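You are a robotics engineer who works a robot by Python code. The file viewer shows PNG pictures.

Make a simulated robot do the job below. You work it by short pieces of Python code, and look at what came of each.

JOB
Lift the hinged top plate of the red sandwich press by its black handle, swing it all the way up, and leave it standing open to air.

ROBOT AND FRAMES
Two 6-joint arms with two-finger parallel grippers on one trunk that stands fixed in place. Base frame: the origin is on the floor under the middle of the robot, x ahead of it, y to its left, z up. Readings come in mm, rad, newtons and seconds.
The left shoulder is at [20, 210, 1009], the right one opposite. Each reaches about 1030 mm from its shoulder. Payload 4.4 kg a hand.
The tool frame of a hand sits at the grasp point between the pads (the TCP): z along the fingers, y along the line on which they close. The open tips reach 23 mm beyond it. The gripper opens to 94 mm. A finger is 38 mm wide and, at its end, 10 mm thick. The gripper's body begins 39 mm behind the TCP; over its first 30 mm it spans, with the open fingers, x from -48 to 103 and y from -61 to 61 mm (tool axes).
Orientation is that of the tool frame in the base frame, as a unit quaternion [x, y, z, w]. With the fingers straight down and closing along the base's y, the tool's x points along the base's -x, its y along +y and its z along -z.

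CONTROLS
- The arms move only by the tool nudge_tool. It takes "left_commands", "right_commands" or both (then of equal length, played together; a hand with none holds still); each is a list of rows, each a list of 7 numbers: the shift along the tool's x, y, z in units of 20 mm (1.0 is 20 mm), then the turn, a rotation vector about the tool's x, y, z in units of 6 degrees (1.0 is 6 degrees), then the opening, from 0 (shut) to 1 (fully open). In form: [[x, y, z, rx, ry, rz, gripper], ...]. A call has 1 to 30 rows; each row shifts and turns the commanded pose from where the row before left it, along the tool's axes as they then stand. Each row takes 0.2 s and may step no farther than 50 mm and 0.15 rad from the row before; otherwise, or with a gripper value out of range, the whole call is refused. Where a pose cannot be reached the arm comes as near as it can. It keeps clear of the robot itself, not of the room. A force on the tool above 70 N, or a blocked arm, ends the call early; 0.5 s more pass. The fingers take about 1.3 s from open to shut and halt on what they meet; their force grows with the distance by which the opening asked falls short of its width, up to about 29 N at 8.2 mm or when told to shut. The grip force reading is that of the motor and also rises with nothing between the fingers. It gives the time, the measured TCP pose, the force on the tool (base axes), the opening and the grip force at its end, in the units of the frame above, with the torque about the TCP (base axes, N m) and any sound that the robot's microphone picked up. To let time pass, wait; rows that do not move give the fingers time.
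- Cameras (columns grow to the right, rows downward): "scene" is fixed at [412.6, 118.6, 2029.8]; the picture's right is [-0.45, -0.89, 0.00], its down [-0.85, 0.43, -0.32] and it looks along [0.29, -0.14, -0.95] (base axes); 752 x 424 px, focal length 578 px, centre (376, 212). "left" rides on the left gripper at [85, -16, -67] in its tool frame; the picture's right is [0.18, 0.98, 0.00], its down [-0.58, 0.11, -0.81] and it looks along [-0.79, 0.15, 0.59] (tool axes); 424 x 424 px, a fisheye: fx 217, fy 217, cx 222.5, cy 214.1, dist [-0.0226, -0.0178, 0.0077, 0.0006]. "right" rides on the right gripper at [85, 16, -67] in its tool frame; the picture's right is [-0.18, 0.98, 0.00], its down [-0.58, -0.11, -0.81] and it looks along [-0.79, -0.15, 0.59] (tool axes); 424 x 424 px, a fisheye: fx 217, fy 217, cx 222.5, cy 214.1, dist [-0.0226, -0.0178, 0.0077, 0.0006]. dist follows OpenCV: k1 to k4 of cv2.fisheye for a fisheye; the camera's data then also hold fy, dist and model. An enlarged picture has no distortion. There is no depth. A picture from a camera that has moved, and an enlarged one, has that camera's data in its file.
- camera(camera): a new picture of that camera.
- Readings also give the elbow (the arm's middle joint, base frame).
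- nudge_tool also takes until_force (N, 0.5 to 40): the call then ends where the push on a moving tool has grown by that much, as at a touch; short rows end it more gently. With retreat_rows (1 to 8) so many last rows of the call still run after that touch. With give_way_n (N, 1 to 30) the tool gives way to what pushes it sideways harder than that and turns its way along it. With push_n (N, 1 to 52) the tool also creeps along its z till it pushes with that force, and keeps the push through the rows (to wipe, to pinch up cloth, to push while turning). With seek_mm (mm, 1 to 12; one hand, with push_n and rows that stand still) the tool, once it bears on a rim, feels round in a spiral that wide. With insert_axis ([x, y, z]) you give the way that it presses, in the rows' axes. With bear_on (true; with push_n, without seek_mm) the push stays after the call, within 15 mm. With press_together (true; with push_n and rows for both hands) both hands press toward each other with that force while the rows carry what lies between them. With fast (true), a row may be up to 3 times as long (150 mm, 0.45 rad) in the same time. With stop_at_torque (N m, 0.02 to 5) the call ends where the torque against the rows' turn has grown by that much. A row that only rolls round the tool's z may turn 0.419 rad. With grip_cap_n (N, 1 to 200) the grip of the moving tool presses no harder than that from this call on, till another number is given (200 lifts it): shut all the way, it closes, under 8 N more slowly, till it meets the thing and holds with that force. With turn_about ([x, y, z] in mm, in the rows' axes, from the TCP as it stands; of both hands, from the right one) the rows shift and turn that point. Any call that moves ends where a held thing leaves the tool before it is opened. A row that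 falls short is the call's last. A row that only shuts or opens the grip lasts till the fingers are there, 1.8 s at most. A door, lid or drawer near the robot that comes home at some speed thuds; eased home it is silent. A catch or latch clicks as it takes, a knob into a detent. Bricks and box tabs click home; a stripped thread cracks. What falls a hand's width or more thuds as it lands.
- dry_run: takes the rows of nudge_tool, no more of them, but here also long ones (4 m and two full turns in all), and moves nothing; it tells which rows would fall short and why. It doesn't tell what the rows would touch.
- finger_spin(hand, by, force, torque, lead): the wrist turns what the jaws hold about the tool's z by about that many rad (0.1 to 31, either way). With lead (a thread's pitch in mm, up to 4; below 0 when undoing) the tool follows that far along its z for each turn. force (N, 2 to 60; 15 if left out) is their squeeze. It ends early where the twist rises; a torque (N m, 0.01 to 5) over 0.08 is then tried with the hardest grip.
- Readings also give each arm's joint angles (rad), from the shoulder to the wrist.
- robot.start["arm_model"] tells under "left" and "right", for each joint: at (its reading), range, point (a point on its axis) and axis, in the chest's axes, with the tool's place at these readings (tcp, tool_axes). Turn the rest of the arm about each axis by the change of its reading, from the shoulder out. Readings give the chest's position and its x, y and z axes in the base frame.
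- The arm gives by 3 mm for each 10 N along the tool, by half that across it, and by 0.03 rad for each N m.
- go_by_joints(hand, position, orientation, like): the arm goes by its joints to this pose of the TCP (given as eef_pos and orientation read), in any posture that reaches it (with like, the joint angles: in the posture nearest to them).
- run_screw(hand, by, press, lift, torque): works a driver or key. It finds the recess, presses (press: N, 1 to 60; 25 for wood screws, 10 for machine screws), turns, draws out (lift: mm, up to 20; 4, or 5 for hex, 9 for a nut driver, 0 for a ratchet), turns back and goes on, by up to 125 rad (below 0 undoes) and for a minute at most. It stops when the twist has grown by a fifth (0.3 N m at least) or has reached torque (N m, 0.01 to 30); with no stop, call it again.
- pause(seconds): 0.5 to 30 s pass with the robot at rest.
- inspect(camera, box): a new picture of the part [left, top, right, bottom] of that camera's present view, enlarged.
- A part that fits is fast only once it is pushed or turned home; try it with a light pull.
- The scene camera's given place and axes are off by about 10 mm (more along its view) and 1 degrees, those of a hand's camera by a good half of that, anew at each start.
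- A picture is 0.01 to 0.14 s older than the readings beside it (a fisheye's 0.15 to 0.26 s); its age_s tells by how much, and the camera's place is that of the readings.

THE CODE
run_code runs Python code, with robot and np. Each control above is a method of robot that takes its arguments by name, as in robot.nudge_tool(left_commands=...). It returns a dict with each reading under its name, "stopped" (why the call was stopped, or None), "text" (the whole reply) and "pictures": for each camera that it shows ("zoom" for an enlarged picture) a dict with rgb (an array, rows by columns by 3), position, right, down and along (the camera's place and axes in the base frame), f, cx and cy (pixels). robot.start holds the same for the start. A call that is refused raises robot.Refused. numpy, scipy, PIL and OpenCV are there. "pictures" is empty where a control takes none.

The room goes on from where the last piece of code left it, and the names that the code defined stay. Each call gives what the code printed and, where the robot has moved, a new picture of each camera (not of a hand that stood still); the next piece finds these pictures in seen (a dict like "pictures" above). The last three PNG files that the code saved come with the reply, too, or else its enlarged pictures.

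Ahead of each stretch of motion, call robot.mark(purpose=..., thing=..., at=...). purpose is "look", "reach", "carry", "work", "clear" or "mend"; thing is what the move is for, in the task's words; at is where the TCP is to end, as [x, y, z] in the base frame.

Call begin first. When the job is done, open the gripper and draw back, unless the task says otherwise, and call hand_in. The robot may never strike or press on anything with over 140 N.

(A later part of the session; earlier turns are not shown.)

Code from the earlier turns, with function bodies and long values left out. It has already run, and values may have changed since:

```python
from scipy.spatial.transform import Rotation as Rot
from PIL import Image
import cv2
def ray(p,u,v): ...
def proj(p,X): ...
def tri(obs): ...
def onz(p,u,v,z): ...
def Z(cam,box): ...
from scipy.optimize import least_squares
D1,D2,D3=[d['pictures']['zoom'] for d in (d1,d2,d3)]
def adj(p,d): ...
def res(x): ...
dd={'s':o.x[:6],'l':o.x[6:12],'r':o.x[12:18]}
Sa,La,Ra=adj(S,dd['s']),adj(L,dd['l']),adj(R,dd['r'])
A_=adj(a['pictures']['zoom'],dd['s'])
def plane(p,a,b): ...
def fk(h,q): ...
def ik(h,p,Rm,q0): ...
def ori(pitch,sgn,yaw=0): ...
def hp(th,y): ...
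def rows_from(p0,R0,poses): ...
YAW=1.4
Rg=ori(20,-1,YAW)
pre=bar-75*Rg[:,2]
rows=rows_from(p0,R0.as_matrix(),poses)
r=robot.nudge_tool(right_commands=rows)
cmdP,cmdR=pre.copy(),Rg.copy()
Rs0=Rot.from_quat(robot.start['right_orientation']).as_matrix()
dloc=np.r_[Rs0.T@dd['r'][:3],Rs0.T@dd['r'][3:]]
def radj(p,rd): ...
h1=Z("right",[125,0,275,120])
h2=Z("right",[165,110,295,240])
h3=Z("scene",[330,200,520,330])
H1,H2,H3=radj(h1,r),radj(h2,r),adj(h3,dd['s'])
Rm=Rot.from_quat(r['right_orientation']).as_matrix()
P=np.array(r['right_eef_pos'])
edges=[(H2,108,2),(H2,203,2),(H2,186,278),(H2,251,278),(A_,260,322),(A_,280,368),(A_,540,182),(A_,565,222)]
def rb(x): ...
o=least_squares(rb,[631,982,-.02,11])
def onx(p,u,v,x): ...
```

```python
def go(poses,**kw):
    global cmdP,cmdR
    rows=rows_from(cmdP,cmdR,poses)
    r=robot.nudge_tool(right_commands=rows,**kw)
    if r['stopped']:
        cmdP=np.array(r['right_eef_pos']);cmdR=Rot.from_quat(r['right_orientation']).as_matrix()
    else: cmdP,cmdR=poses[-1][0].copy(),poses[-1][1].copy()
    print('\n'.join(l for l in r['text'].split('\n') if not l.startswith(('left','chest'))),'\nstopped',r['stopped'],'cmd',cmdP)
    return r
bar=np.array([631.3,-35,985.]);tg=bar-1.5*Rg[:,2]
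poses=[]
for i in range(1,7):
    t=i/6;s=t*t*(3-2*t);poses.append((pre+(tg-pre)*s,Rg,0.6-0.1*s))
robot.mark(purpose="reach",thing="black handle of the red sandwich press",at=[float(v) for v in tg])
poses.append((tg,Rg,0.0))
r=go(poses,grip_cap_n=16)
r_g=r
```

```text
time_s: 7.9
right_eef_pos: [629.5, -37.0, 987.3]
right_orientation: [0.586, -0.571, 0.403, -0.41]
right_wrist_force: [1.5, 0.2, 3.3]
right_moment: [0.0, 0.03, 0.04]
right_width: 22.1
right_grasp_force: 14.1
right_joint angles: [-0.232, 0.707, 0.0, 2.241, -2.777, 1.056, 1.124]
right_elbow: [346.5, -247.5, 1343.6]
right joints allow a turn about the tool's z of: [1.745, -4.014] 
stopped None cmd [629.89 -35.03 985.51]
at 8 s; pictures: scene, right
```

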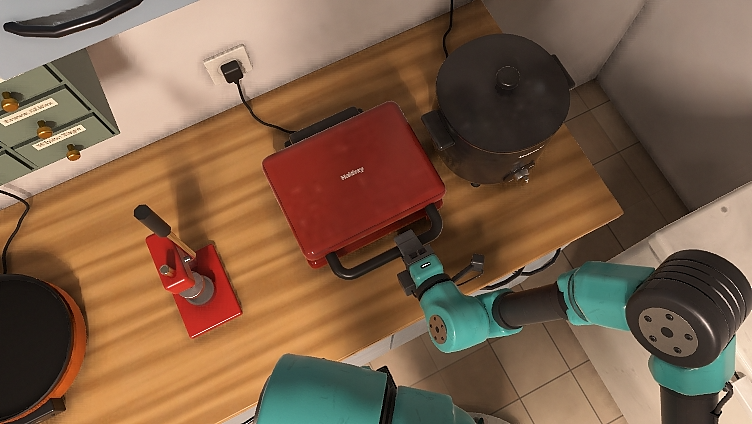

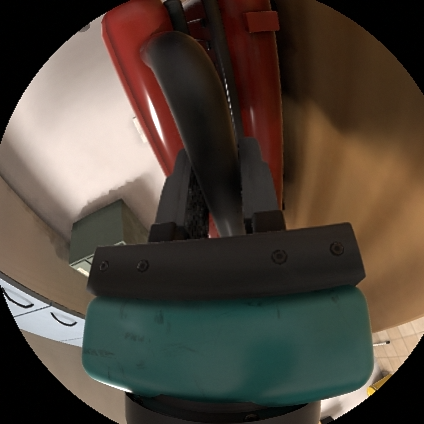

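```python
U=np.array([np.cos(np.radians(YAW)),np.sin(np.radians(YAW)),0]);AX=np.cross([0,0,1],U)
B0=np.array([630.5,-35,987.]);HG=B0+U*294.5;HG[2]=967
def arc(th):return HG+Rot.from_rotvec(AX*np.radians(th)).apply(B0-HG)
m0=Z("right",[130,20,300,190])
poses=[(arc(th),Rg,0.0) for th in(1,3,6,9.5,13,16.5,20,23,25)]
print(robot.dry_run(right_commands=rows_from(cmdP,cmdR,poses))['text'])
robot.mark(purpose="work",thing="hinged top plate of the red sandwich press",at=[float(v) for v in poses[-1][0]])
r=go(poses);r25=r
m1=Z("right",[130,20,300,190]);s1=Z("scene",[240,80,470,300])
```

```text
every row is in reach
time_s: 10.1
right_eef_pos: [662.9, -34.8, 1106.6]
right_orientation: [0.588, -0.573, 0.399, -0.409]
right_wrist_force: [-5.0, 1.1, -2.6]
right_moment: [0.14, 0.18, -0.12]
right_width: 22.1
right_grasp_force: 17.1
right_joint angles: [-0.309, 0.539, 0.0, 2.11, -2.58, 0.792, 0.925]
right_elbow: [279.7, -259.4, 1394.9]
right joints allow a turn about the tool's z of: [2.094, -3.84] 
stopped None cmd [ 666.53  -34.12 1109.59]
at 10 s; pictures: scene, right, 031_zoom.png, 034_zoom.png, 035_zoom.png
```

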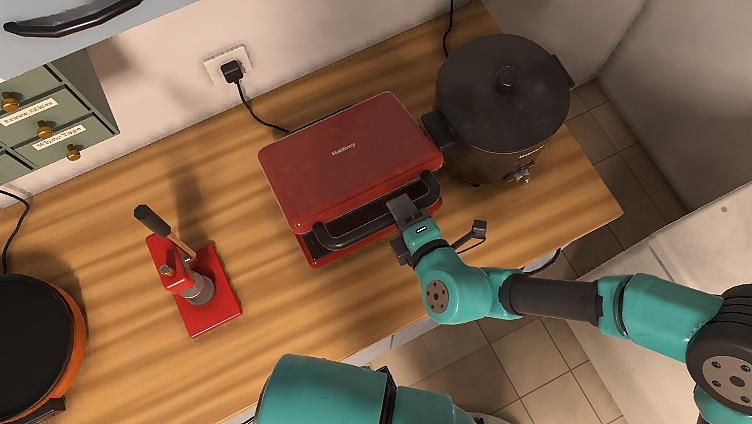

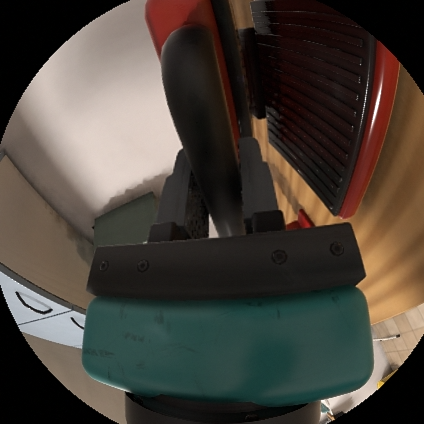

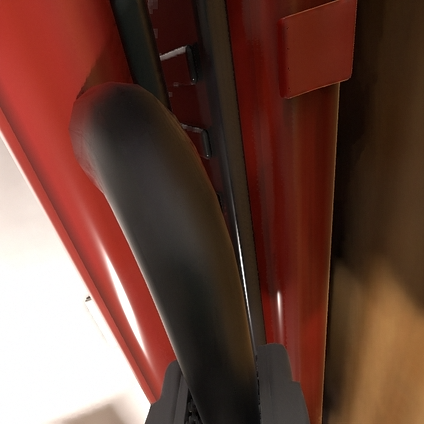

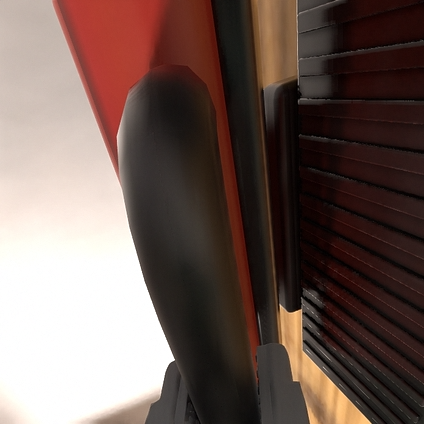

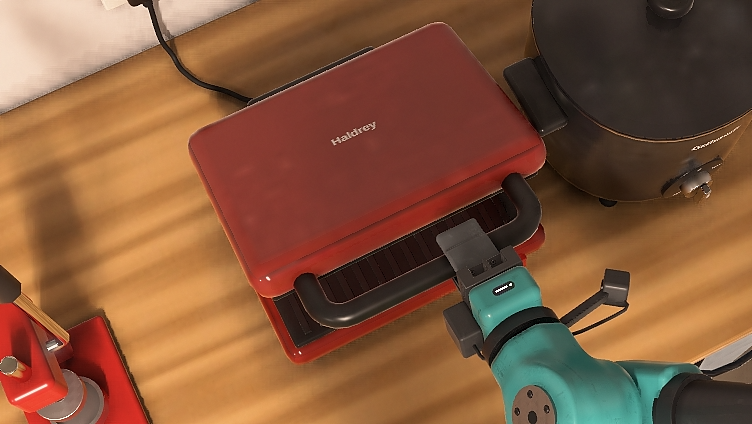

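```python
def bar_in_tool(p,rd,e):
    q=radj(p,rd);Rm=Rot.from_quat(rd['right_orientation']).as_matrix();P=np.array(rd['right_eef_pos'])
    def f(x):
        c=P+Rm@[0,x[0],x[1]];out=[]
        for u,v in e:
            o,d=ray(q,u,v);n=np.cross(AX,d);n/=np.linalg.norm(n);out.append(abs(n@(c-o))-11)
        return out
    x=least_squares(f,[0,0]).x;return x,P+Rm@[0,x[0],x[1]]
print(bar_in_tool(m0,r_g,[(153,300),(246,300)]),bar_in_tool(m1,r25,[(152,300),(248,300)]))
for im in(m0,m1):
    row=im['rgb'][300].astype(int);print([(u,tuple(row[u])) for u in list(range(146,160,2))+list(range(240,254,2))])
S1=adj(s1,dd['s'])
b0=np.array([630.,-35,987.3]);b1=np.array([662.3,-34.2,1106.7])
for ztop in(1010,1016,1022):
    lg=[onz(Sa,349,191,ztop),onz(Sa,393,170,ztop)]
    def f(x):
        Hh=b0+U*x[0];Hh[2]=x[1];Rr=Rot.from_rotvec(AX*np.radians(x[2]));T=lambda X:Hh+Rr.apply(X-Hh)
        return np.r_[(T(b0)-b1)[[0,2]],proj(S1,T(lg[0]))-[332,144],proj(S1,T(lg[1]))-[377,123]]
    o=least_squares(f,[294,967,25]);print(ztop,o.x,o.fun)
n1=Z("right",[215,10,305,130])
```

```text
(array([0.06, 9.14]), array([638.07, -36.82, 984.15])) (array([1.44, 5.72]), array([ 667.76,  -34.68, 1103.26]))
[(146, (np.int64(151), np.int64(48), np.int64(37))), (148, (np.int64(149), np.int64(47), np.int64(36))), (150, (np.int64(149), np.int64(48), np.int64(37))), (152, (np.int64(129), np.int64(53), np.int64(43))), (154, (np.int64(175), np.int64(150), np.int64(142))), (156, (np.int64(103), np.int64(91), np.int64(86))), (158, (np.int64(77), np.int64(69), np.int64(65))), (240, (np.int64(58), np.int64(38), np.int64(19))), (242, (np.int64(71), np.int64(47), np.int64(25))), (244, (np.int64(55), np.int64(39), np.int64(26))), (246, (np.int64(126), np.int64(122), np.int64(120))), (248, (np.int64(49), np.int64(44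), np.int64(40))), (250, (np.int64(49), np.int64(40), np.int64(32))), (252, (np.int64(49), np.int64(37), np.int64(28)))]
[(146, (np.int64(255), np.int64(255), np.int64(255))), (148, (np.int64(254), np.int64(254), np.int64(253))), (150, (np.int64(255), np.int64(255), np.int64(255))), (152, (np.int64(66), np.int64(56), np.int64(50))), (154, (np.int64(70), np.int64(60), np.int64(55))), (156, (np.int64(60), np.int64(52), np.int64(47))), (158, (np.int64(50), np.int64(43), np.int64(39))), (240, (np.int64(59), np.int64(36), np.int64(22))), (242, (np.int64(73), np.int64(36), np.int64(23))), (244, (np.int64(91), np.int64(34), np.int64(19))), (246, (np.int64(94), np.int64(34), np.int64(18))), (248, (np.int64(90), np.int64(29), np.int64(14))), (250, (np.int64(84), np.int64(21), np.int64(11))), (252, (np.int64(77), np.int64(25), np.int64(18)))]
1010 [337.41 959.73  21.05] [ 0.12 -0.03 -0.31  0.25  0.67 -0.32]
1016 [317.9  965.59  22.38] [-0.09  0.02 -0.69  0.34  0.15 -0.16]
1022 [299.38 971.16  23.81] [-0.32  0.07 -1.11  0.43 -0.42  0.01]
at 10 s; pictures: 037_zoom.png
```

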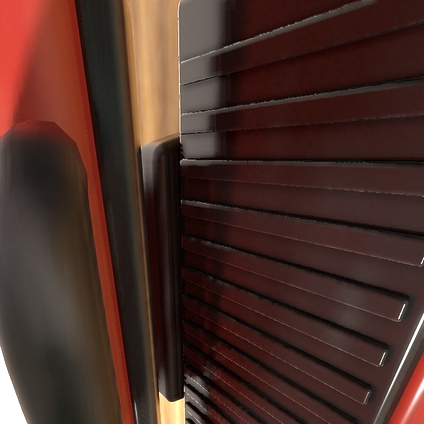

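```python
HG=B0+U*296;HG[2]=969.5
poses=[(arc(th),Rg,0.0) for th in(26.5,29.5,33,37,41,45,48.5,51.5,53)]
robot.mark(purpose="work",thing="hinged top plate of the red sandwich press",at=[float(v) for v in poses[-1][0]])
r=go(poses);r53=r
def split(r):
    P=np.array(r['right_eef_pos']);d=P-HG;d-=AX*(d@AX);rad=np.linalg.norm(d);d/=rad;t=np.cross(AX,d);F=np.array(r['right_wrist_force'])
    print('radius',rad,'of',np.linalg.norm(B0-HG),'F out',F@d,'F tang',F@t)
split(r)
m2=Z("right",[130,20,300,190]);s2=Z("scene",[240,80,470,300])
```

```text
time_s: 12.3
right_eef_pos: [762.0, -32.7, 1215.3]
right_orientation: [0.587, -0.574, 0.4, -0.408]
right_wrist_force: [-3.2, -3.5, -0.9]
right_moment: [0.18, 0.16, -0.08]
right_width: 22.1
right_grasp_force: 16.9
right_joint angles: [-0.346, 0.578, 0.0, 1.73, -2.239, 0.552, 0.534]
right_elbow: [293.1, -243.7, 1388.6]
right joints allow a turn about the tool's z of: [2.443, -3.491] 
stopped None cmd [ 762.3   -31.78 1216.43]
radius 295.75719273519695 of 296.5168629268832 F out 1.078702592878705 F tang -3.2302814072150876
at 12 s; pictures: scene, right, 039_zoom.png, 040_zoom.png
```

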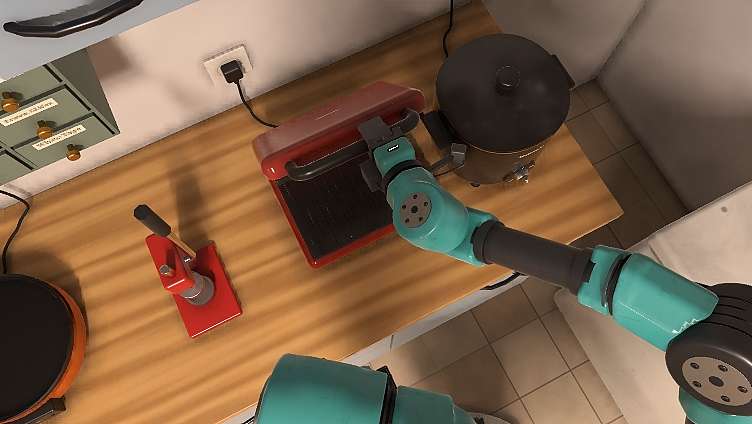

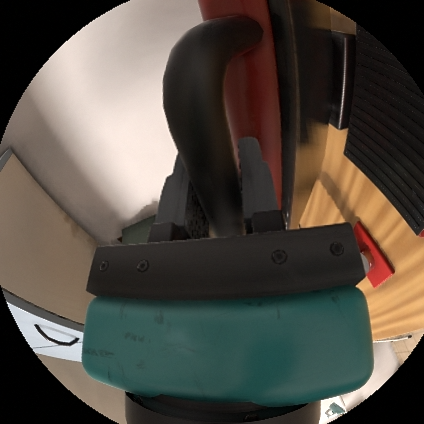

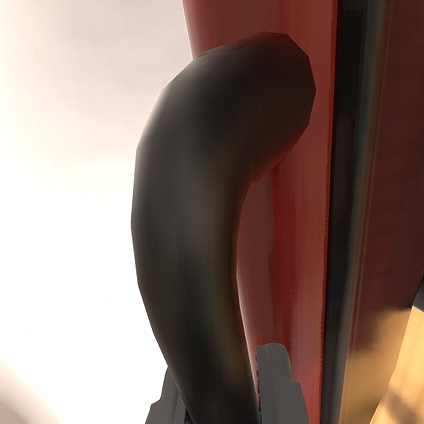

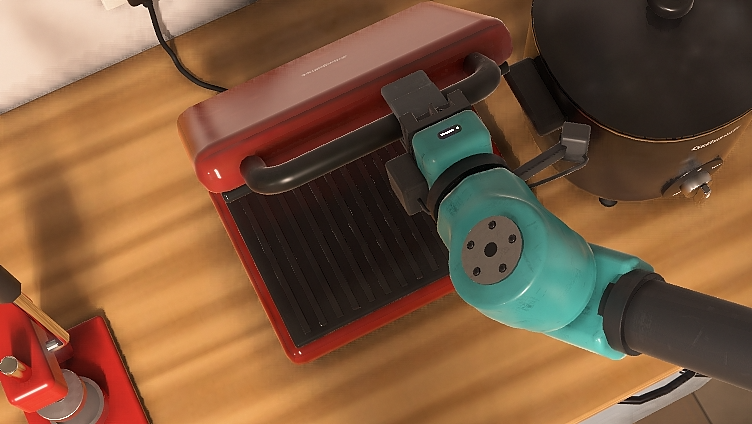

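```python
def pit(th):return np.interp(th,[53,86,100,112],[20,14,9,0])
poses=[(arc(th)+[0,-1.2*(th-53)/33,0],ori(pit(th),-1,YAW),0.0) for th in(54.5,57.5,61,65,69,73,77,80.5,83.5,86)]
print(robot.dry_run(right_commands=rows_from(cmdP,cmdR,poses))['text'])
robot.mark(purpose="work",thing="hinged top plate of the red sandwich press",at=[float(v) for v in poses[-1][0]])
r=go(poses);r86=r
split(r)
m3=Z("right",[130,20,300,190]);s3=Z("scene",[230,10,470,280])
```

```text
every row is in reach
time_s: 14.7
right_eef_pos: [924.0, -28.3, 1268.3]
right_orientation: [0.562, -0.551, 0.429, -0.443]
right_wrist_force: [-0.7, 3.3, 11.6]
right_moment: [0.26, 0.17, 0.0]
right_width: 22.1
right_grasp_force: 17.1
right_joint angles: [-0.33, 0.911, 0.0, 1.026, -1.843, 0.396, 0.035]
right_elbow: [391.6, -177.2, 1292.2]
right joints allow a turn about the tool's z of: [2.967, -2.967] 
stopped None cmd [ 923.22  -29.05 1266.  ]
radius 298.8098314553542 of 296.5168629268832 F out 11.60464094312151 F tang -0.5250463777844964
at 15 s; pictures: scene, right, 044_zoom.png, 045_zoom.png
```

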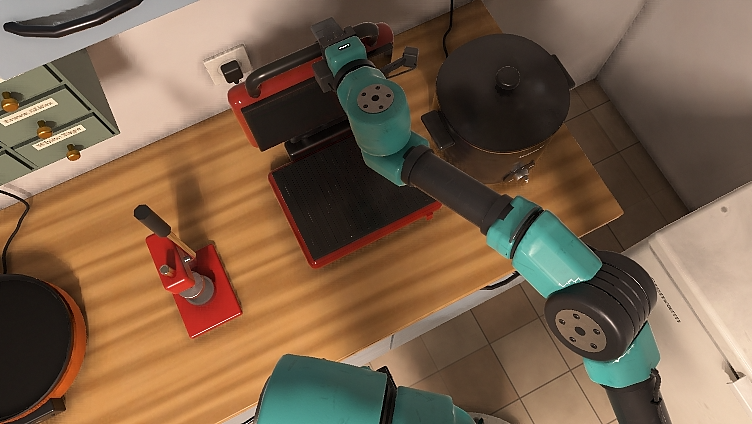

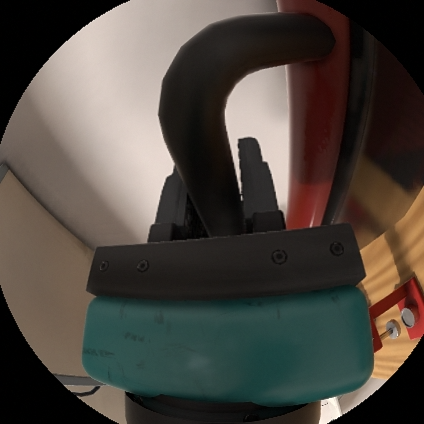

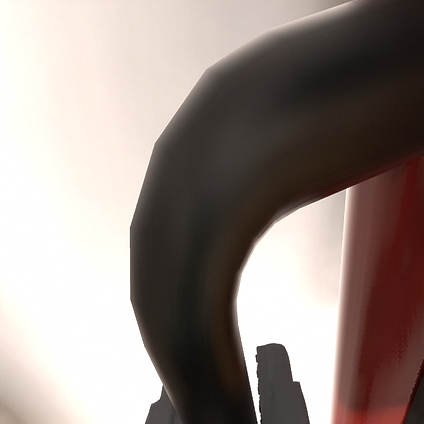

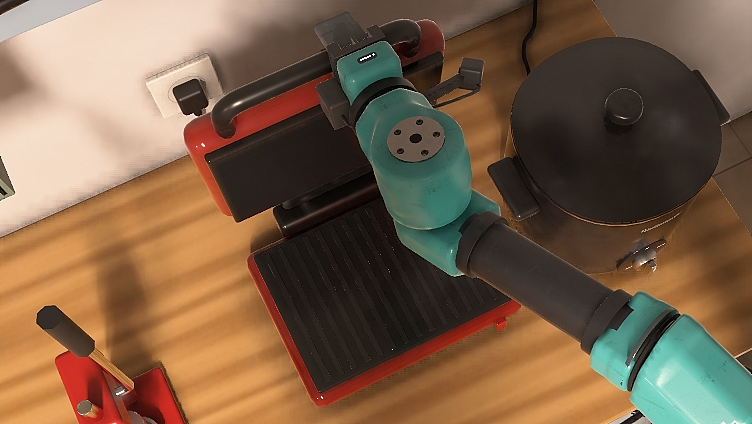

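```python
def edges_row(im,v,thr=150):
    g=im['rgb'][v].astype(float).mean(1);idx=np.where(g[100:300]<thr)[0]+100;return idx.min()-.5,idx.max()+.5
for v in(320,335):print(v,edges_row(m3,v))
for im in(m0,m1,m2):
    row=im['rgb'][335].astype(int);print([(u,row[u].tolist()) for u in list(range(148,174,2))+list(range(240,260,2))])
im=np.hstack([cv2.resize(np.clip((m['rgb'][280:424,120:320]/255.)**.5*255,0,255).astype(np.uint8),None,fx=2,fy=2) for m in(m0,m1,m2,m3)])
Image.fromarray(im).save('cmp.png')
s4=Z("scene",[295,5,415,85]);Image.fromarray(s4['rgb']).save('s4.png')
s5=Z("scene",[250,105,370,185]);Image.fromarray((255*(s5['rgb']/255.)**.6).astype(np.uint8)).save('s5.png')
```

```text
320 (np.float64(136.5), np.float64(237.5))
335 (np.float64(140.5), np.float64(239.5))
[(148, [163, 58, 49]), (150, [159, 53, 44]), (152, [157, 50, 41]), (154, [157, 50, 42]), (156, [156, 51, 41]), (158, [151, 46, 36]), (160, [153, 48, 36]), (162, [152, 48, 36]), (164, [149, 46, 34]), (166, [124, 41, 30]), (168, [185, 156, 148]), (170, [104, 95, 88]), (172, [75, 68, 64]), (240, [55, 37, 20]), (242, [58, 40, 22]), (244, [60, 41, 22]), (246, [70, 47, 24]), (248, [87, 61, 36]), (250, [59, 44, 31]), (252, [91, 84, 81]), (254, [57, 48, 44]), (256, [59, 48, 41]), (258, [59, 48, 38])]
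[(148, [255, 255, 255]), (150, [254, 254, 255]), (152, [254, 255, 255]), (154, [255, 255, 255]), (156, [255, 255, 255]), (158, [255, 255, 255]), (160, [254, 254, 254]), (162, [255, 255, 255]), (164, [255, 255, 255]), (166, [82, 72, 65]), (168, [70, 60, 55]), (170, [58, 49, 46]), (172, [50, 43, 40]), (240, [54, 38, 24]), (242, [51, 34, 19]), (244, [53, 36, 20]), (246, [62, 40, 25]), (248, [87, 44, 29]), (250, [109, 40, 25]), (252, [108, 38, 22]), (254, [102, 34, 21]), (256, [86, 23, 14]), (258, [50, 17, 13])]
[(148, [253, 253, 252]), (150, [255, 255, 255]), (152, [255, 255, 255]), (154, [114, 103, 96]), (156, [88, 73, 64]), (158, [74, 61, 55]), (160, [63, 53, 47]), (162, [57, 49, 43]), (164, [52, 44, 38]), (166, [50, 43, 39]), (168, [47, 40, 35]), (170, [46, 40, 35]), (172, [43, 38, 33]), (240, [52, 27, 19]), (242, [65, 33, 23]), (244, [78, 42, 33]), (246, [183, 145, 137]), (248, [148, 102, 93]), (250, [131, 81, 72]), (252, [121, 67, 59]), (254, [114, 58, 49]), (256, [109, 52, 43]), (258, [105, 48, 40])]
at 15 s; pictures: cmp.png, s4.png, s5.png
```

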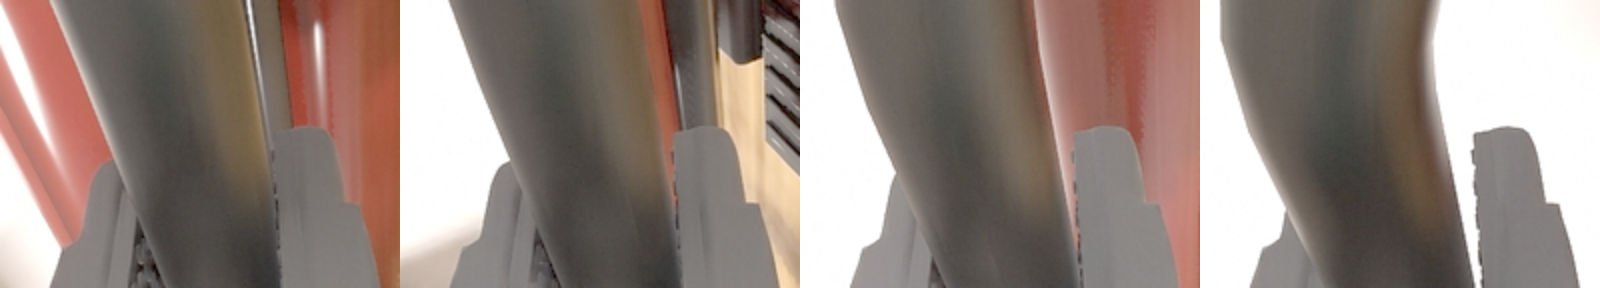

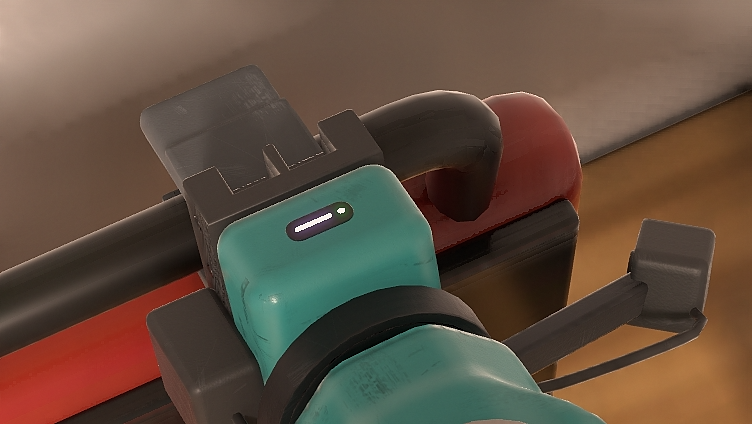

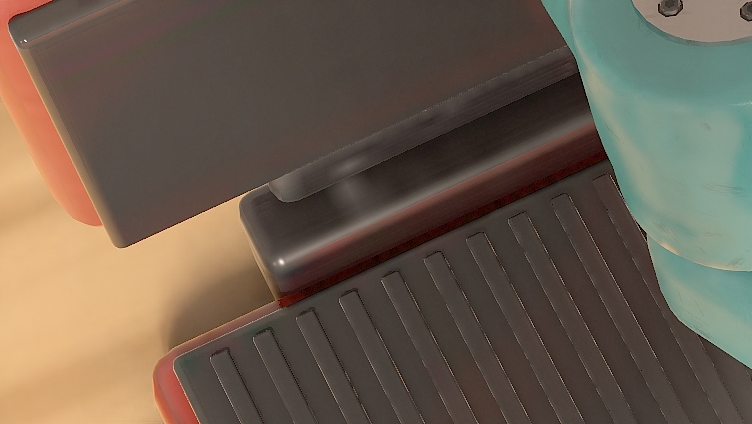

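```python
obs=[(m0,r_g,[(167,335),(251,335)]),(m1,r25,[(165,335),(249.5,335)]),(m2,r53,[(153.3,335),(245,335)]),(m3,r86,[(140.5,335),(239.5,335)])]
def bar_in_tool(p,rd,e,rad):
    q=radj(p,rd);Rm=Rot.from_quat(rd['right_orientation']).as_matrix();P=np.array(rd['right_eef_pos'])
    def f(x):
        c=P+Rm@[0,x[0],x[1]];out=[]
        for u,v in e:
            o,d=ray(q,u,v);n=np.cross(AX,d);n/=np.linalg.norm(n);out.append(abs(n@(c-o))-rad)
        return out+[x[0]*1.0]
    o=least_squares(f,[0,0]);x=o.x;return x,P+Rm@[0,x[0],x[1]],o.fun
for rad in(10.5,11):
    Bs=[]
    for ob in obs:
        x,B,fu=bar_in_tool(*ob,rad);Bs.append(B);print(x,B,fu)
    Bs=np.array(Bs)
    o=least_squares(lambda x:np.hypot(Bs[:,0]-x[0],Bs[:,2]-x[1])-x[2],[927,970,296]);print(rad,o.x,o.fun)
```

```text
[0.23 7.21] [636.2  -36.86 984.64] [0.05 0.28 0.23]
[0.38 6.61] [ 668.96  -34.65 1103.94] [0.09 0.47 0.38]
[0.14 3.01] [ 764.77  -32.64 1214.12] [0.04 0.18 0.14]
[-0.24 -6.53] [ 917.72  -28.46 1270.09] [-0.08 -0.31 -0.24]
10.5 [942.57 963.87 307.16] [-0.09  0.22 -0.19  0.06]
[-0.05  9.38] [638.34 -36.81 984.17] [-0.01 -0.06 -0.05]
[0.1  8.71] [ 671.03  -34.59 1103.48] [0.02 0.12 0.1 ]
[-0.14  4.86] [ 766.61  -32.6  1213.75] [-0.04 -0.18 -0.14]
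[-0.53 -4.87] [ 919.4   -28.42 1269.98] [-0.17 -0.68 -0.53]
11 [944.97 963.59 307.4 ] [-0.08  0.19 -0.17  0.05]
at 15 s; pictures: none, as the robot has not moved
```

```python
S5=adj(s5,dd['s']);S3=adj(s3,dd['s']);S4=adj(s4,dd['s'])
lb=onz(S5,177,360,953);lf=onz(S3,321,389,953);print('lower plate',lb,lf)
def onside(p,u,v,X):
    o,d=ray(p,u,v);return o+d*((X-o)@AX)/(d@AX)
ub=onside(S5,121,247,lb);uf=onside(S5,22,44,lb);print('upper',ub,uf,np.linalg.norm(uf-ub),np.linalg.norm(lf-lb),np.degrees(np.arctan2(uf[2]-ub[2],-(uf[0]-ub[0]))))
print('bar',onz(S4,40,265,1270),onz(S4,75,328,1270))
print('block',[onz(S5,u,v,965) for u,v in[(243,200),(275,268)]])
V=radj(seen['right'],r);Rm=Rot.from_quat(r['right_orientation']).as_matrix();P=np.array(r['right_eef_pos'])
for u,v in[(95,248),(355,224),(87,290),(366,282),(83,360),(374,355)]:
    o,d=ray(V,u,v);o=Rm.T@(o-P);d=Rm.T@d;print([o+d*(x-o[0])/d[0] for x in(24,28)])
q=np.array(r['right_joint angles'])
for pitch in(14,10,5,0,-5):
    for x in(980,985,990,995,1000):
        qq,e=ik('right',np.array([x,-27,1266.]),ori(pitch,-1,YAW),q);print(pitch,x,round(e,1),qq,end=' | ')
    print()
```

```text
lower plate [894.88 140.18 953.  ] [696.75 133.   953.  ]
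upper [ 130.35  121.49 2604.08] [ 204.2   123.3  2390.78] 225.7254983382066 198.2538365242787 -109.09652948077567
bar [ 920.5    36.29 1270.  ] [ 896.9    35.35 1270.  ]
block [array([939.58,  92.09, 965.  ]), array([908.15,  92.04, 965.  ])]
[array([ 24.  , -50.7 , -34.35]), array([ 28.  , -46.28, -36.68])]
[array([ 24.  ,  49.37, -35.24]), array([ 28.  ,  47.13, -37.52])]
[array([ 24.  , -49.35, -53.16]), array([ 28.  , -45.02, -54.25])]
[array([ 24.  ,  47.13, -55.65]), array([ 28.  ,  45.05, -56.57])]
[array([ 24.  , -46.52, -81.36]), array([ 28.  , -42.37, -80.57])]
[array([ 24.  ,  46.13, -78.43]), array([ 28.  ,  44.11, -77.83])]
14 980 6.6 [-0.37  1.21  0.    0.39 -1.12  0.46 -0.75] | 14 985 10.6 [-0.36  1.21  0.    0.4  -1.14  0.44 -0.73] | 14 990 14.6 [-0.36  1.22  0.    0.4  -1.16  0.43 -0.72] | 14 995 18.7 [-0.35  1.22  0.    0.4  -1.18  0.42 -0.7 ] | 14 1000 22.8 [-0.35  1.22  0.    0.4  -1.2   0.41 -0.68] | 
10 980 0.2 [-0.35  1.22  0.    0.4  -1.25  0.41 -0.63] | 10 985 4.3 [-0.35  1.23  0.    0.4  -1.27  0.39 -0.61] | 10 990 8.4 [-0.35  1.23  0.    0.4  -1.29  0.38 -0.59] | 10 995 12.6 [-0.34  1.23  0.    0.4  -1.31  0.37 -0.57] | 10 1000 16.7 [-0.34  1.23  0.    0.4  -1.33  0.36 -0.55] | 
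5 980 0.0 [-0.3   1.14  0.    0.63 -1.87  0.32 -0.01] | 5 985 0.0 [-0.31  1.18  0.    0.54 -1.73  0.32 -0.15] | 5 990 1.7 [-0.32  1.25  0.    0.39 -1.5   0.33 -0.4 ] | 5 995 6.0 [-0.32  1.25  0.    0.39 -1.52  0.32 -0.38] | 5 1000 10.3 [-0.32  1.26  0.    0.38 -1.54  0.31 -0.36] | 
0 980 0.0 [-0.26  1.13  0.    0.65 -2.25  0.31  0.35] | 0 985 0.0 [-0.27  1.16  0.    0.59 -2.17  0.3   0.27] | 0 990 0.0 [-0.27  1.2   0.    0.5  -2.04  0.28  0.14] | 0 995 1.3 [-0.29  1.28  0.    0.35 -1.77  0.27 -0.14] | 0 1000 5.8 [-0.29  1.28  0.    0.35 -1.78  0.27 -0.13] | 
-5 980 0.0 [-0.24  1.14  0.    0.63 -2.53  0.33  0.62] | -5 985 0.0 [-0.24  1.17  0.    0.57 -2.48  0.31  0.57] | -5 990 0.0 [-0.24  1.21  0.    0.5  -2.4   0.28  0.48] | -5 995 0.0 [-0.25  1.27  0.    0.38 -2.22  0.25  0.3 ] | -5 1000 3.9 [-0.26  1.31  0.    0.3  -2.09  0.24  0.16] |
at 15 s; pictures: none, as the robot has not moved
```

```python
dcur=-11.
Bn=P+dcur*Rm[:,2];print(Bn)
HG=np.array([937.,-28.,965.]);RAD=np.linalg.norm(Bn-HG)+0.3
a0=np.degrees(np.arctan2((Bn-HG)@U,Bn[2]-HG[2]));print(RAD,a0)
def barat(al):return HG+RAD*(np.sin(np.radians(al))*U+np.cos(np.radians(al))*np.array([0,0,1.]))
poses=[]
for s in np.linspace(0,1,13)[1:]:
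    Rr=ori(14-15*s,-1,YAW);poses.append((barat(a0+(7.6-a0)*s)-dcur*Rr[:,2],Rr,0.0))
print([p[0] for p in poses])
dr=robot.dry_run(right_commands=rows_from(cmdP,cmdR,poses));print(dr['text'])
if 'every row is in reach' in dr['text']:
    robot.mark(purpose="work",thing="hinged top plate of the red sandwich press",at=[float(v) for v in poses[-1][0]])
    r=go(poses,until_force=5);r94=r
    split(r)
    m4=Z("right",[130,20,300,190]);s6=Z("scene",[230,0,470,280])
```

```text
[ 913.32  -28.58 1270.93]
307.14679834972895 -4.426794573308761
[array([ 929.38,  -28.19, 1269.17]), array([ 934.8 ,  -28.05, 1269.68]), array([ 940.21,  -27.92, 1270.1 ]), array([ 945.62,  -27.79, 1270.42]), array([ 951.03,  -27.66, 1270.65]), array([ 956.43,  -27.53, 1270.78]), array([ 961.82,  -27.39, 1270.83]), array([ 967.2 ,  -27.26, 1270.78]), array([ 972.57,  -27.13, 1270.63]), array([ 977.93,  -27.  , 1270.4 ]), array([ 983.28,  -26.87, 1270.06]), array([ 988.61,  -26.74, 1269.64])]
every row is in reach
time_s: 16.1
right_eef_pos: [934.4, -28.8, 1269.8]
right_orientation: [0.55, -0.542, 0.443, -0.456]
right_wrist_force: [-0.2, 0.5, 2.5]
right_moment: [0.01, 0.0, 0.03]
right_width: 22.1
right_grasp_force: 16.7
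right_joint angles: [-0.314, 0.942, 0.0, 0.974, -1.948, 0.382, 0.122]
right_elbow: [403.4, -179.8, 1277.4]
right joints allow a turn about the tool's z of: [2.793, -3.142]
stopped in row 4 (right hand): the force on the tool changed by as much as was asked; the commanded pose now lies on the row's line, as far along as the tool got 
stopped stopped in row 4 (right hand): the force on the tool changed by as much as was asked; the commanded pose now lies on the row's line, as far along as the tool got cmd [ 934.4  -28.8 1269.8]
radius 304.8112497174299 of 307.3682644646321 F out 2.5015205546424166 F tang -0.16623866367690696
at 16 s; pictures: scene, right, 051_zoom.png, 052_zoom.png
```

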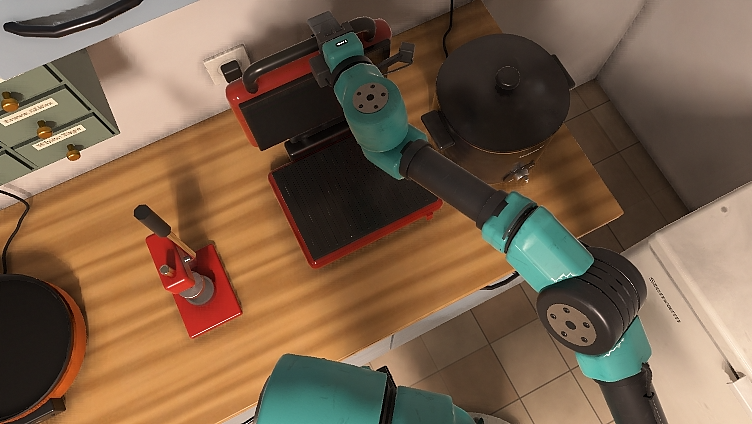

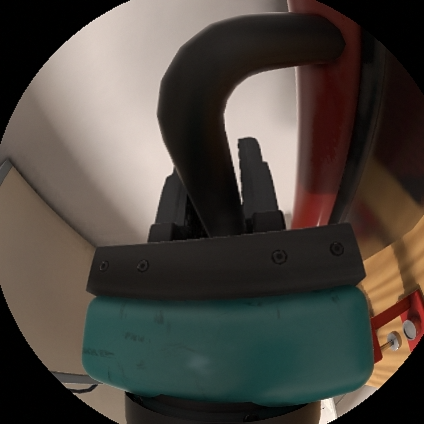

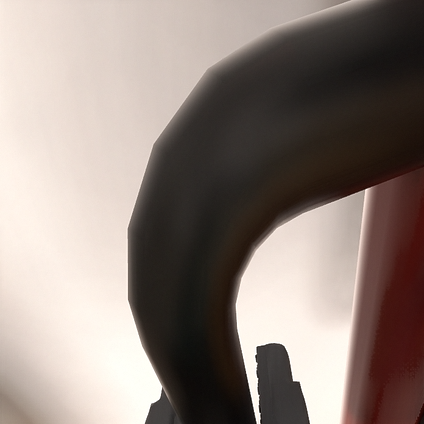

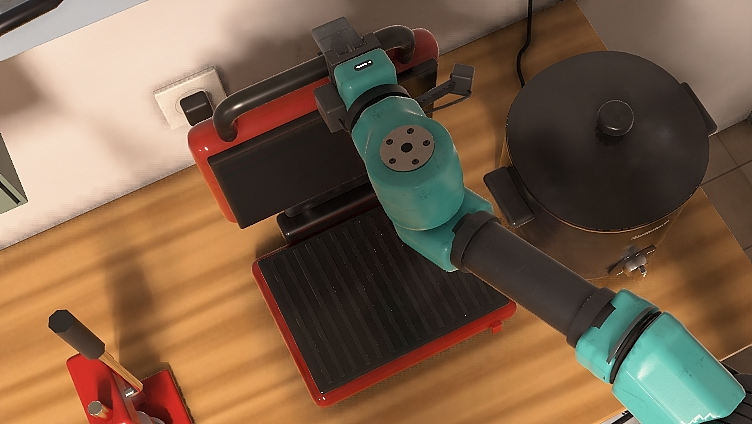

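```python
cmdP=poses[0][0]+0.93*(poses[1][0]-poses[0][0]);cmdR=ori(14-15*1.93/12,-1,YAW)
rest=poses[2:]
robot.mark(purpose="work",thing="hinged top plate of the red sandwich press",at=[float(v) for v in rest[-1][0]])
r=go(rest,until_force=10);r94=r
split(r)
m4=Z("right",[130,20,300,190]);s6=Z("scene",[230,0,470,280])
print(edges_row(m4,335))
```

```text
time_s: 18.7
right_eef_pos: [989.6, -25.3, 1268.7]
right_orientation: [-0.495, 0.488, -0.501, 0.515]
right_wrist_force: [0.6, -1.4, -4.2]
right_moment: [0.15, 0.11, -0.01]
right_width: 22.1
right_grasp_force: 16.8
right_joint angles: [-0.264, 1.201, 0.0, 0.508, -2.168, 0.284, 0.267]
right_elbow: [457.7, -145.2, 1170.7]
right joints allow a turn about the tool's z of: [2.618, -3.316] 
stopped None cmd [ 988.61  -26.74 1269.64]
radius 308.2300122152468 of 307.3682644646321 F out -4.041657614098796 F tang 1.2747254660889793
(np.float64(139.5), np.float64(238.5))
at 19 s; pictures: scene, right, 055_zoom.png, 056_zoom.png
```

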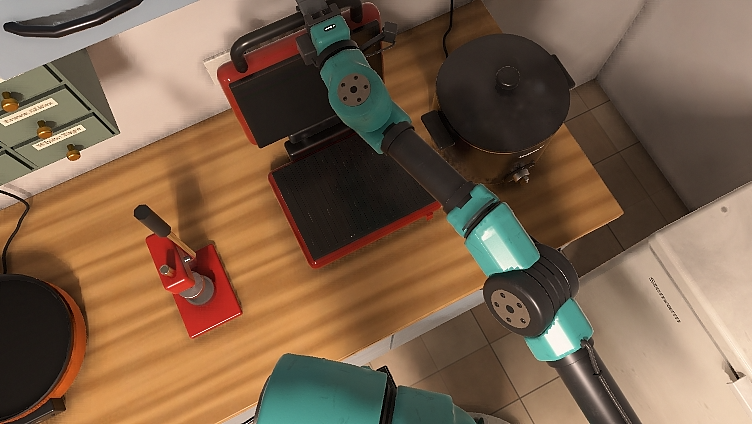

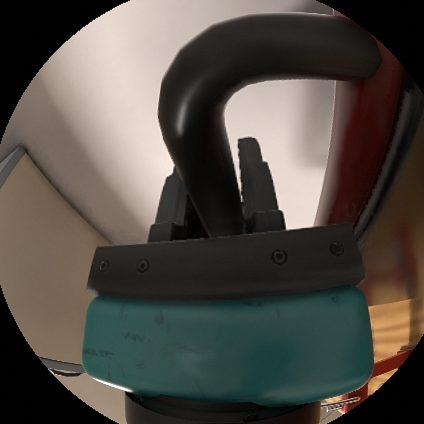

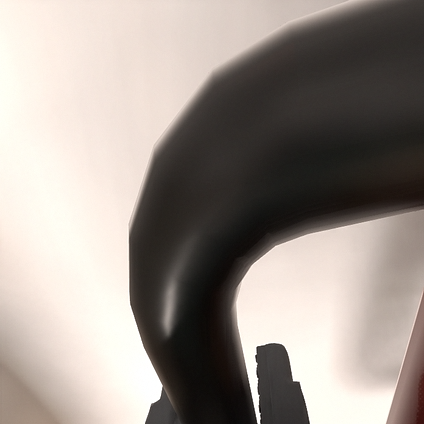

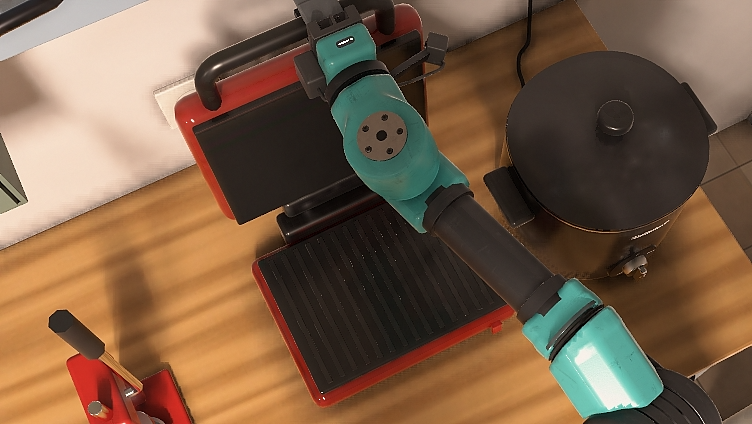

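```python
pA=cmdP.copy();pB=np.array([994.5,-27.5,1263.]);poses=[]
for t in np.linspace(0,1,13)[1:]:
    poses.append((pA+(pB-pA)*t,ori(-1-4*t,-1,YAW),26.5/94))
dr=robot.dry_run(right_commands=rows_from(cmdP,cmdR,poses));print(dr['text'])
if 'every row is in reach' in dr['text']:
    robot.mark(purpose="work",thing="hinged top plate of the red sandwich press",at=[float(v) for v in pB])
    r=go(poses);r100=r
    split(r)
    m5=Z("right",[130,20,300,190]);s7=Z("scene",[230,0,470,280])
```

```text
every row is in reach
time_s: 22.3
right_eef_pos: [994.8, -28.8, 1262.5]
right_orientation: [-0.476, 0.465, -0.521, 0.535]
right_wrist_force: [-0.2, 0.4, 0.6]
right_moment: [0.03, 0.02, -0.06]
right_width: 26.7
right_grasp_force: 0.0
right_joint angles: [-0.237, 1.269, 0.0, 0.384, -2.368, 0.25, 0.447]
right_elbow: [465.5, -142.9, 1137.1]
right joints allow a turn about the tool's z of: [2.967, -3.491] 
stopped None cmd [ 994.5  -27.5 1263. ]
radius 303.05583201221947 of 307.3682644646321 F out 0.552753991620289 F tang -0.3010426463538053
at 22 s; pictures: scene, right, 060_zoom.png, 061_zoom.png
```

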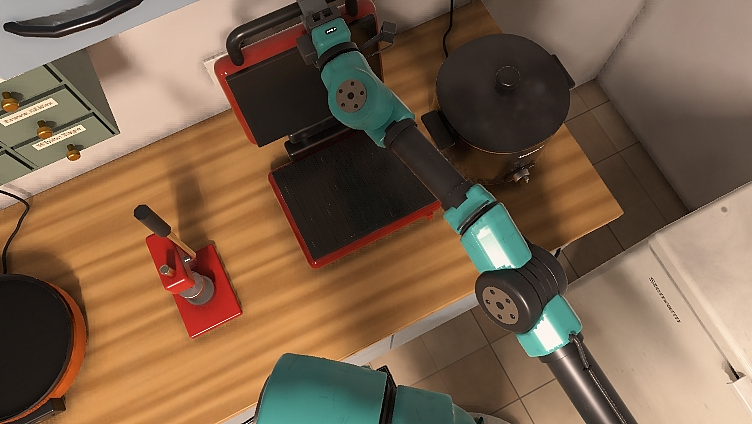

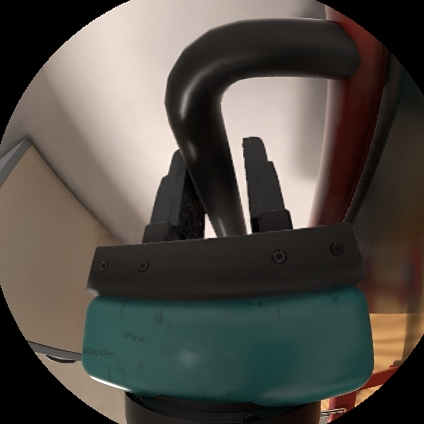

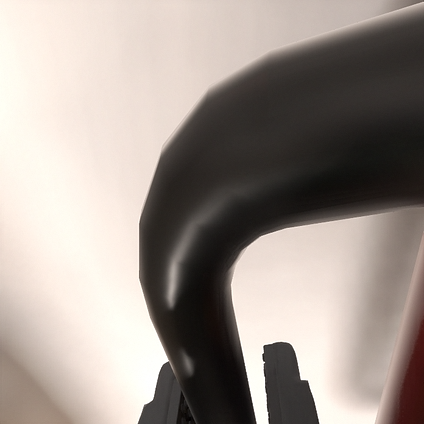

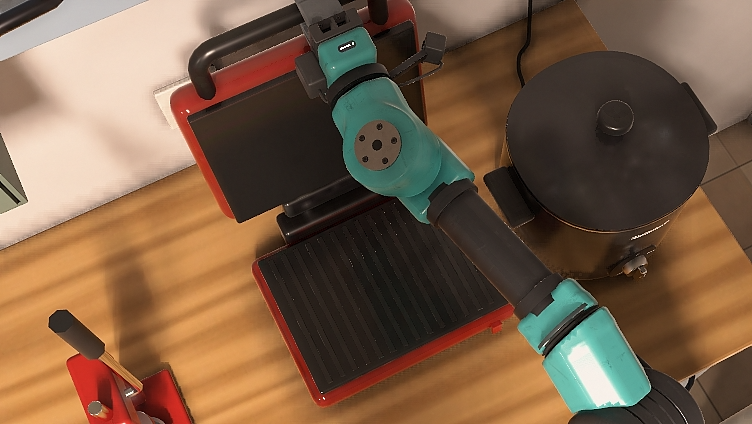

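```python
def bar_free(p,rd,e,rad=10.4):
    q=radj(p,rd);Rm=Rot.from_quat(rd['right_orientation']).as_matrix();P=np.array(rd['right_eef_pos'])
    def f(x):
        c=P+Rm@[0,x[0],x[1]];out=[]
        for u,v in e:
            o,d=ray(q,u,v);n=np.cross(AX,d);n/=np.linalg.norm(n);out.append(abs(n@(c-o))-rad)
        return out
    o=least_squares(f,[0,0]);x=o.x;return x,P+Rm@[0,x[0],x[1]]
def ed(m,vs=(325,335)):return [(u,v) for v in vs for u in edges_row(m,v)]
print(bar_free(m4,r94,ed(m4)),bar_free(m5,r100,ed(m5)),ed(m5))
rp=robot.pause(seconds=1.5);print(rp['right_wrist_force'],rp['right_moment'],rp['text'][-200:])
m6=Z("right",[130,20,300,190]);print(bar_free(m6,rp,ed(m6)),ed(m6))
m7=Z("right",[165,130,285,250]);s8=Z("scene",[230,0,470,280])
```

```text
(array([-0.73, -5.84]), array([ 983.74,  -25.43, 1269.24])) (array([-1.99,  9.5 ]), array([1004.01,  -28.57, 1265.57])) [(np.float64(153.5), 325), (np.float64(236.5), 325), (np.float64(157.5), 335), (np.float64(238.5), 335)]
[-0.1, -0.6, 0.1] [-0.01, -0.01, -0.01] _joint angles: [-0.237, 1.271, 0.0, 0.382, -2.367, 0.25, 0.445]
right_elbow: [465.5, -142.9, 1137.1]
chest position: [0.2, -0.1, 1008.1]
chest axes: [[1.0, 0.0, 0.0], [0.0, 1.0, 0.0], [0.0, 0.0, 1.0]]
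(array([-1.76,  9.44]), array([1004.18,  -28.46, 1264.91])) [(np.float64(154.5), 325), (np.float64(237.5), 325), (np.float64(158.5), 335), (np.float64(239.5), 335)]
at 24 s; pictures: scene, 064_zoom.png, 065_zoom.png, 066_zoom.png
```

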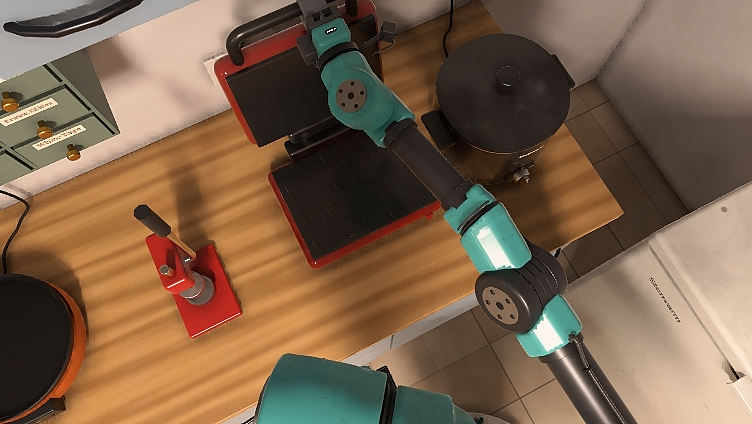

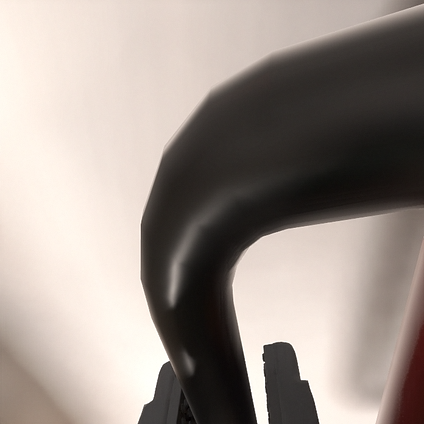

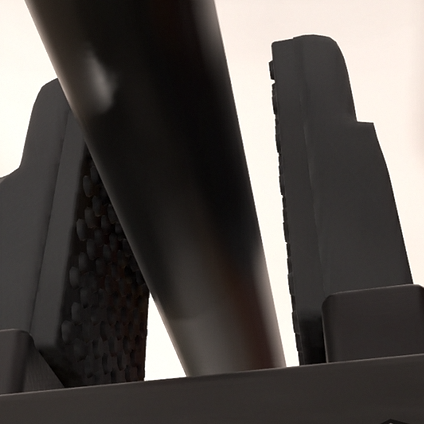

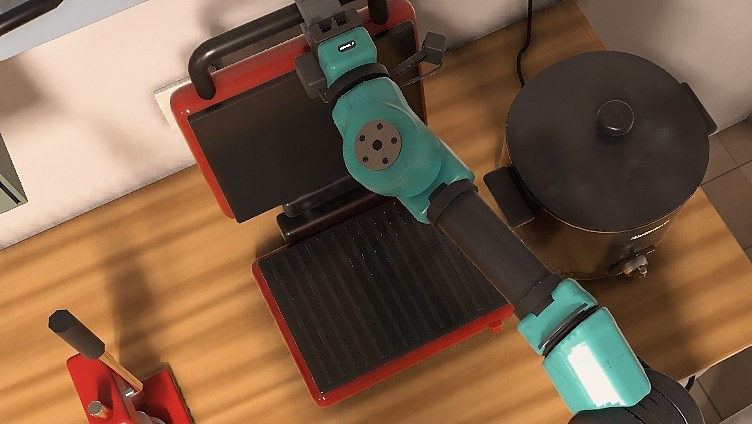

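```python
pA=cmdP.copy();pB=np.array([740.,-60,1275.]);poses=[]
for t in np.linspace(0,1,15)[1:]:
    s=t*t*(3-2*t);dist=s*255
    poses.append((pA+(pB-pA)*s,ori(-5+15*s,-1,YAW),float(np.interp(dist,[0,70,200],[40/94,40/94,1.0]))))
dr=robot.dry_run(right_commands=rows_from(cmdP,cmdR,poses));print(dr['text'])
if 'every row is in reach' in dr['text']:
    robot.mark(purpose="clear",thing="black handle of the red sandwich press",at=[float(v) for v in pB])
    r=go(poses)
    s9=Z("scene",[230,0,470,280])
    a0_=robot.start['pictures']['scene']['rgb'];a1_=r['pictures']['scene']['rgb'] if 'scene' in r['pictures'] else robot.camera(camera='scene')['pictures']['scene']['rgb']
    Image.fromarray(((a0_.astype(int)+a1_)//2).astype(np.uint8)).save('blend_start.png')
    Image.fromarray(((s8['rgb'].astype(int)+s9['rgb'])//2).astype(np.uint8)).save('blend_release.png')
```

```text
every row is in reach
time_s: 27.0
right_eef_pos: [740.9, -61.9, 1268.5]
right_orientation: [0.542, -0.53, 0.456, -0.467]
right_wrist_force: [0.4, 0.4, -0.3]
right_moment: [-0.02, 0.03, 0.01]
right_width: 94.1
right_grasp_force: 0.2
right_joint angles: [-0.305, 0.485, 0.0, 1.778, -2.552, 0.625, 0.77]
right_elbow: [264.0, -273.5, 1406.0]
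right joints allow a turn about the tool's z of: [2.269, -3.665] 
stopped None cmd [ 740.  -60. 1275.]
at 27 s; pictures: scene, right, blend_start.png, blend_release.png
```

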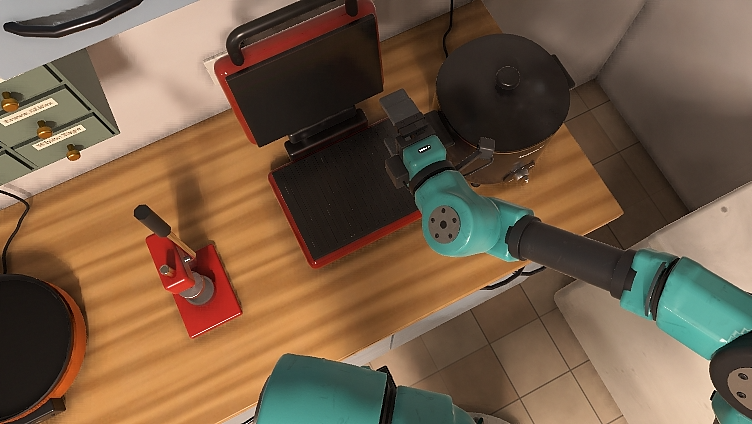

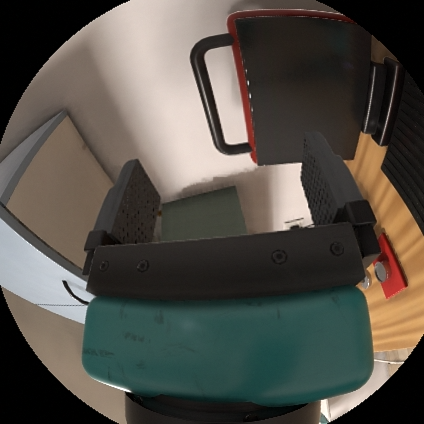

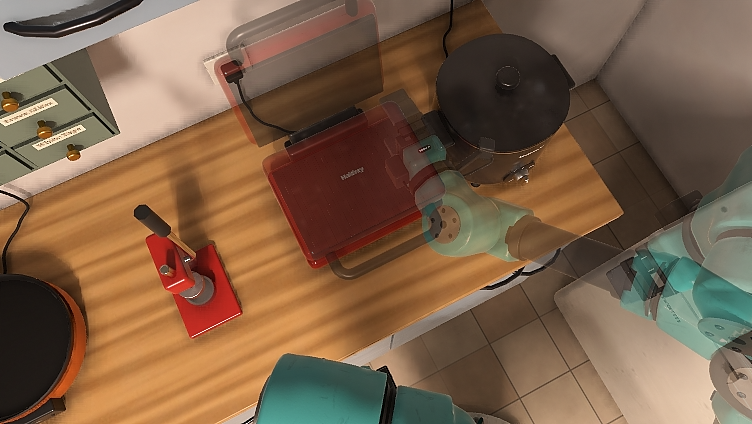

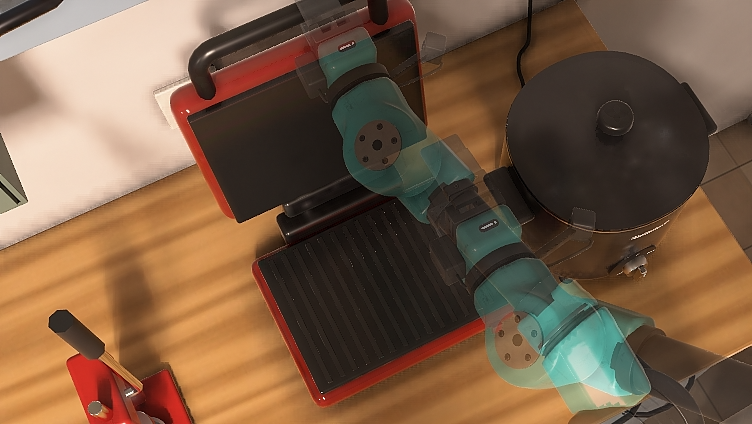

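```python
V=radj(seen['right'],r);S9=adj(s9,dd['s'])
t1=tri([(S9,189,115),(V,258,165)]);t2=tri([(S9,413,26),(V,238,18)]);t3=tri([(S9,422,137),(V,369,33)])
print(t1,t2,t3)
d=t2[0]-t3[0];print('lid angle',np.degrees(np.arctan2(d[2],-d@U)))
```

```text
(array([ 975.79,  140.2 , 1202.77]), [array([ 0.1, -0.5]), array([0.2, 0.2])]) (array([ 975.41, -131.27, 1198.66]), [array([ 1.3, -1.2]), array([0.8, 1.1])]) (array([ 935.92, -121.6 , 1017.88]), [array([ 0. , -0.1]), array([0.1, 0.1])])
lid angle 102.24580464360349
at 27 s; pictures: none, as the robot has not moved
```

Request:
hand_in()

```text
Handed in.
```

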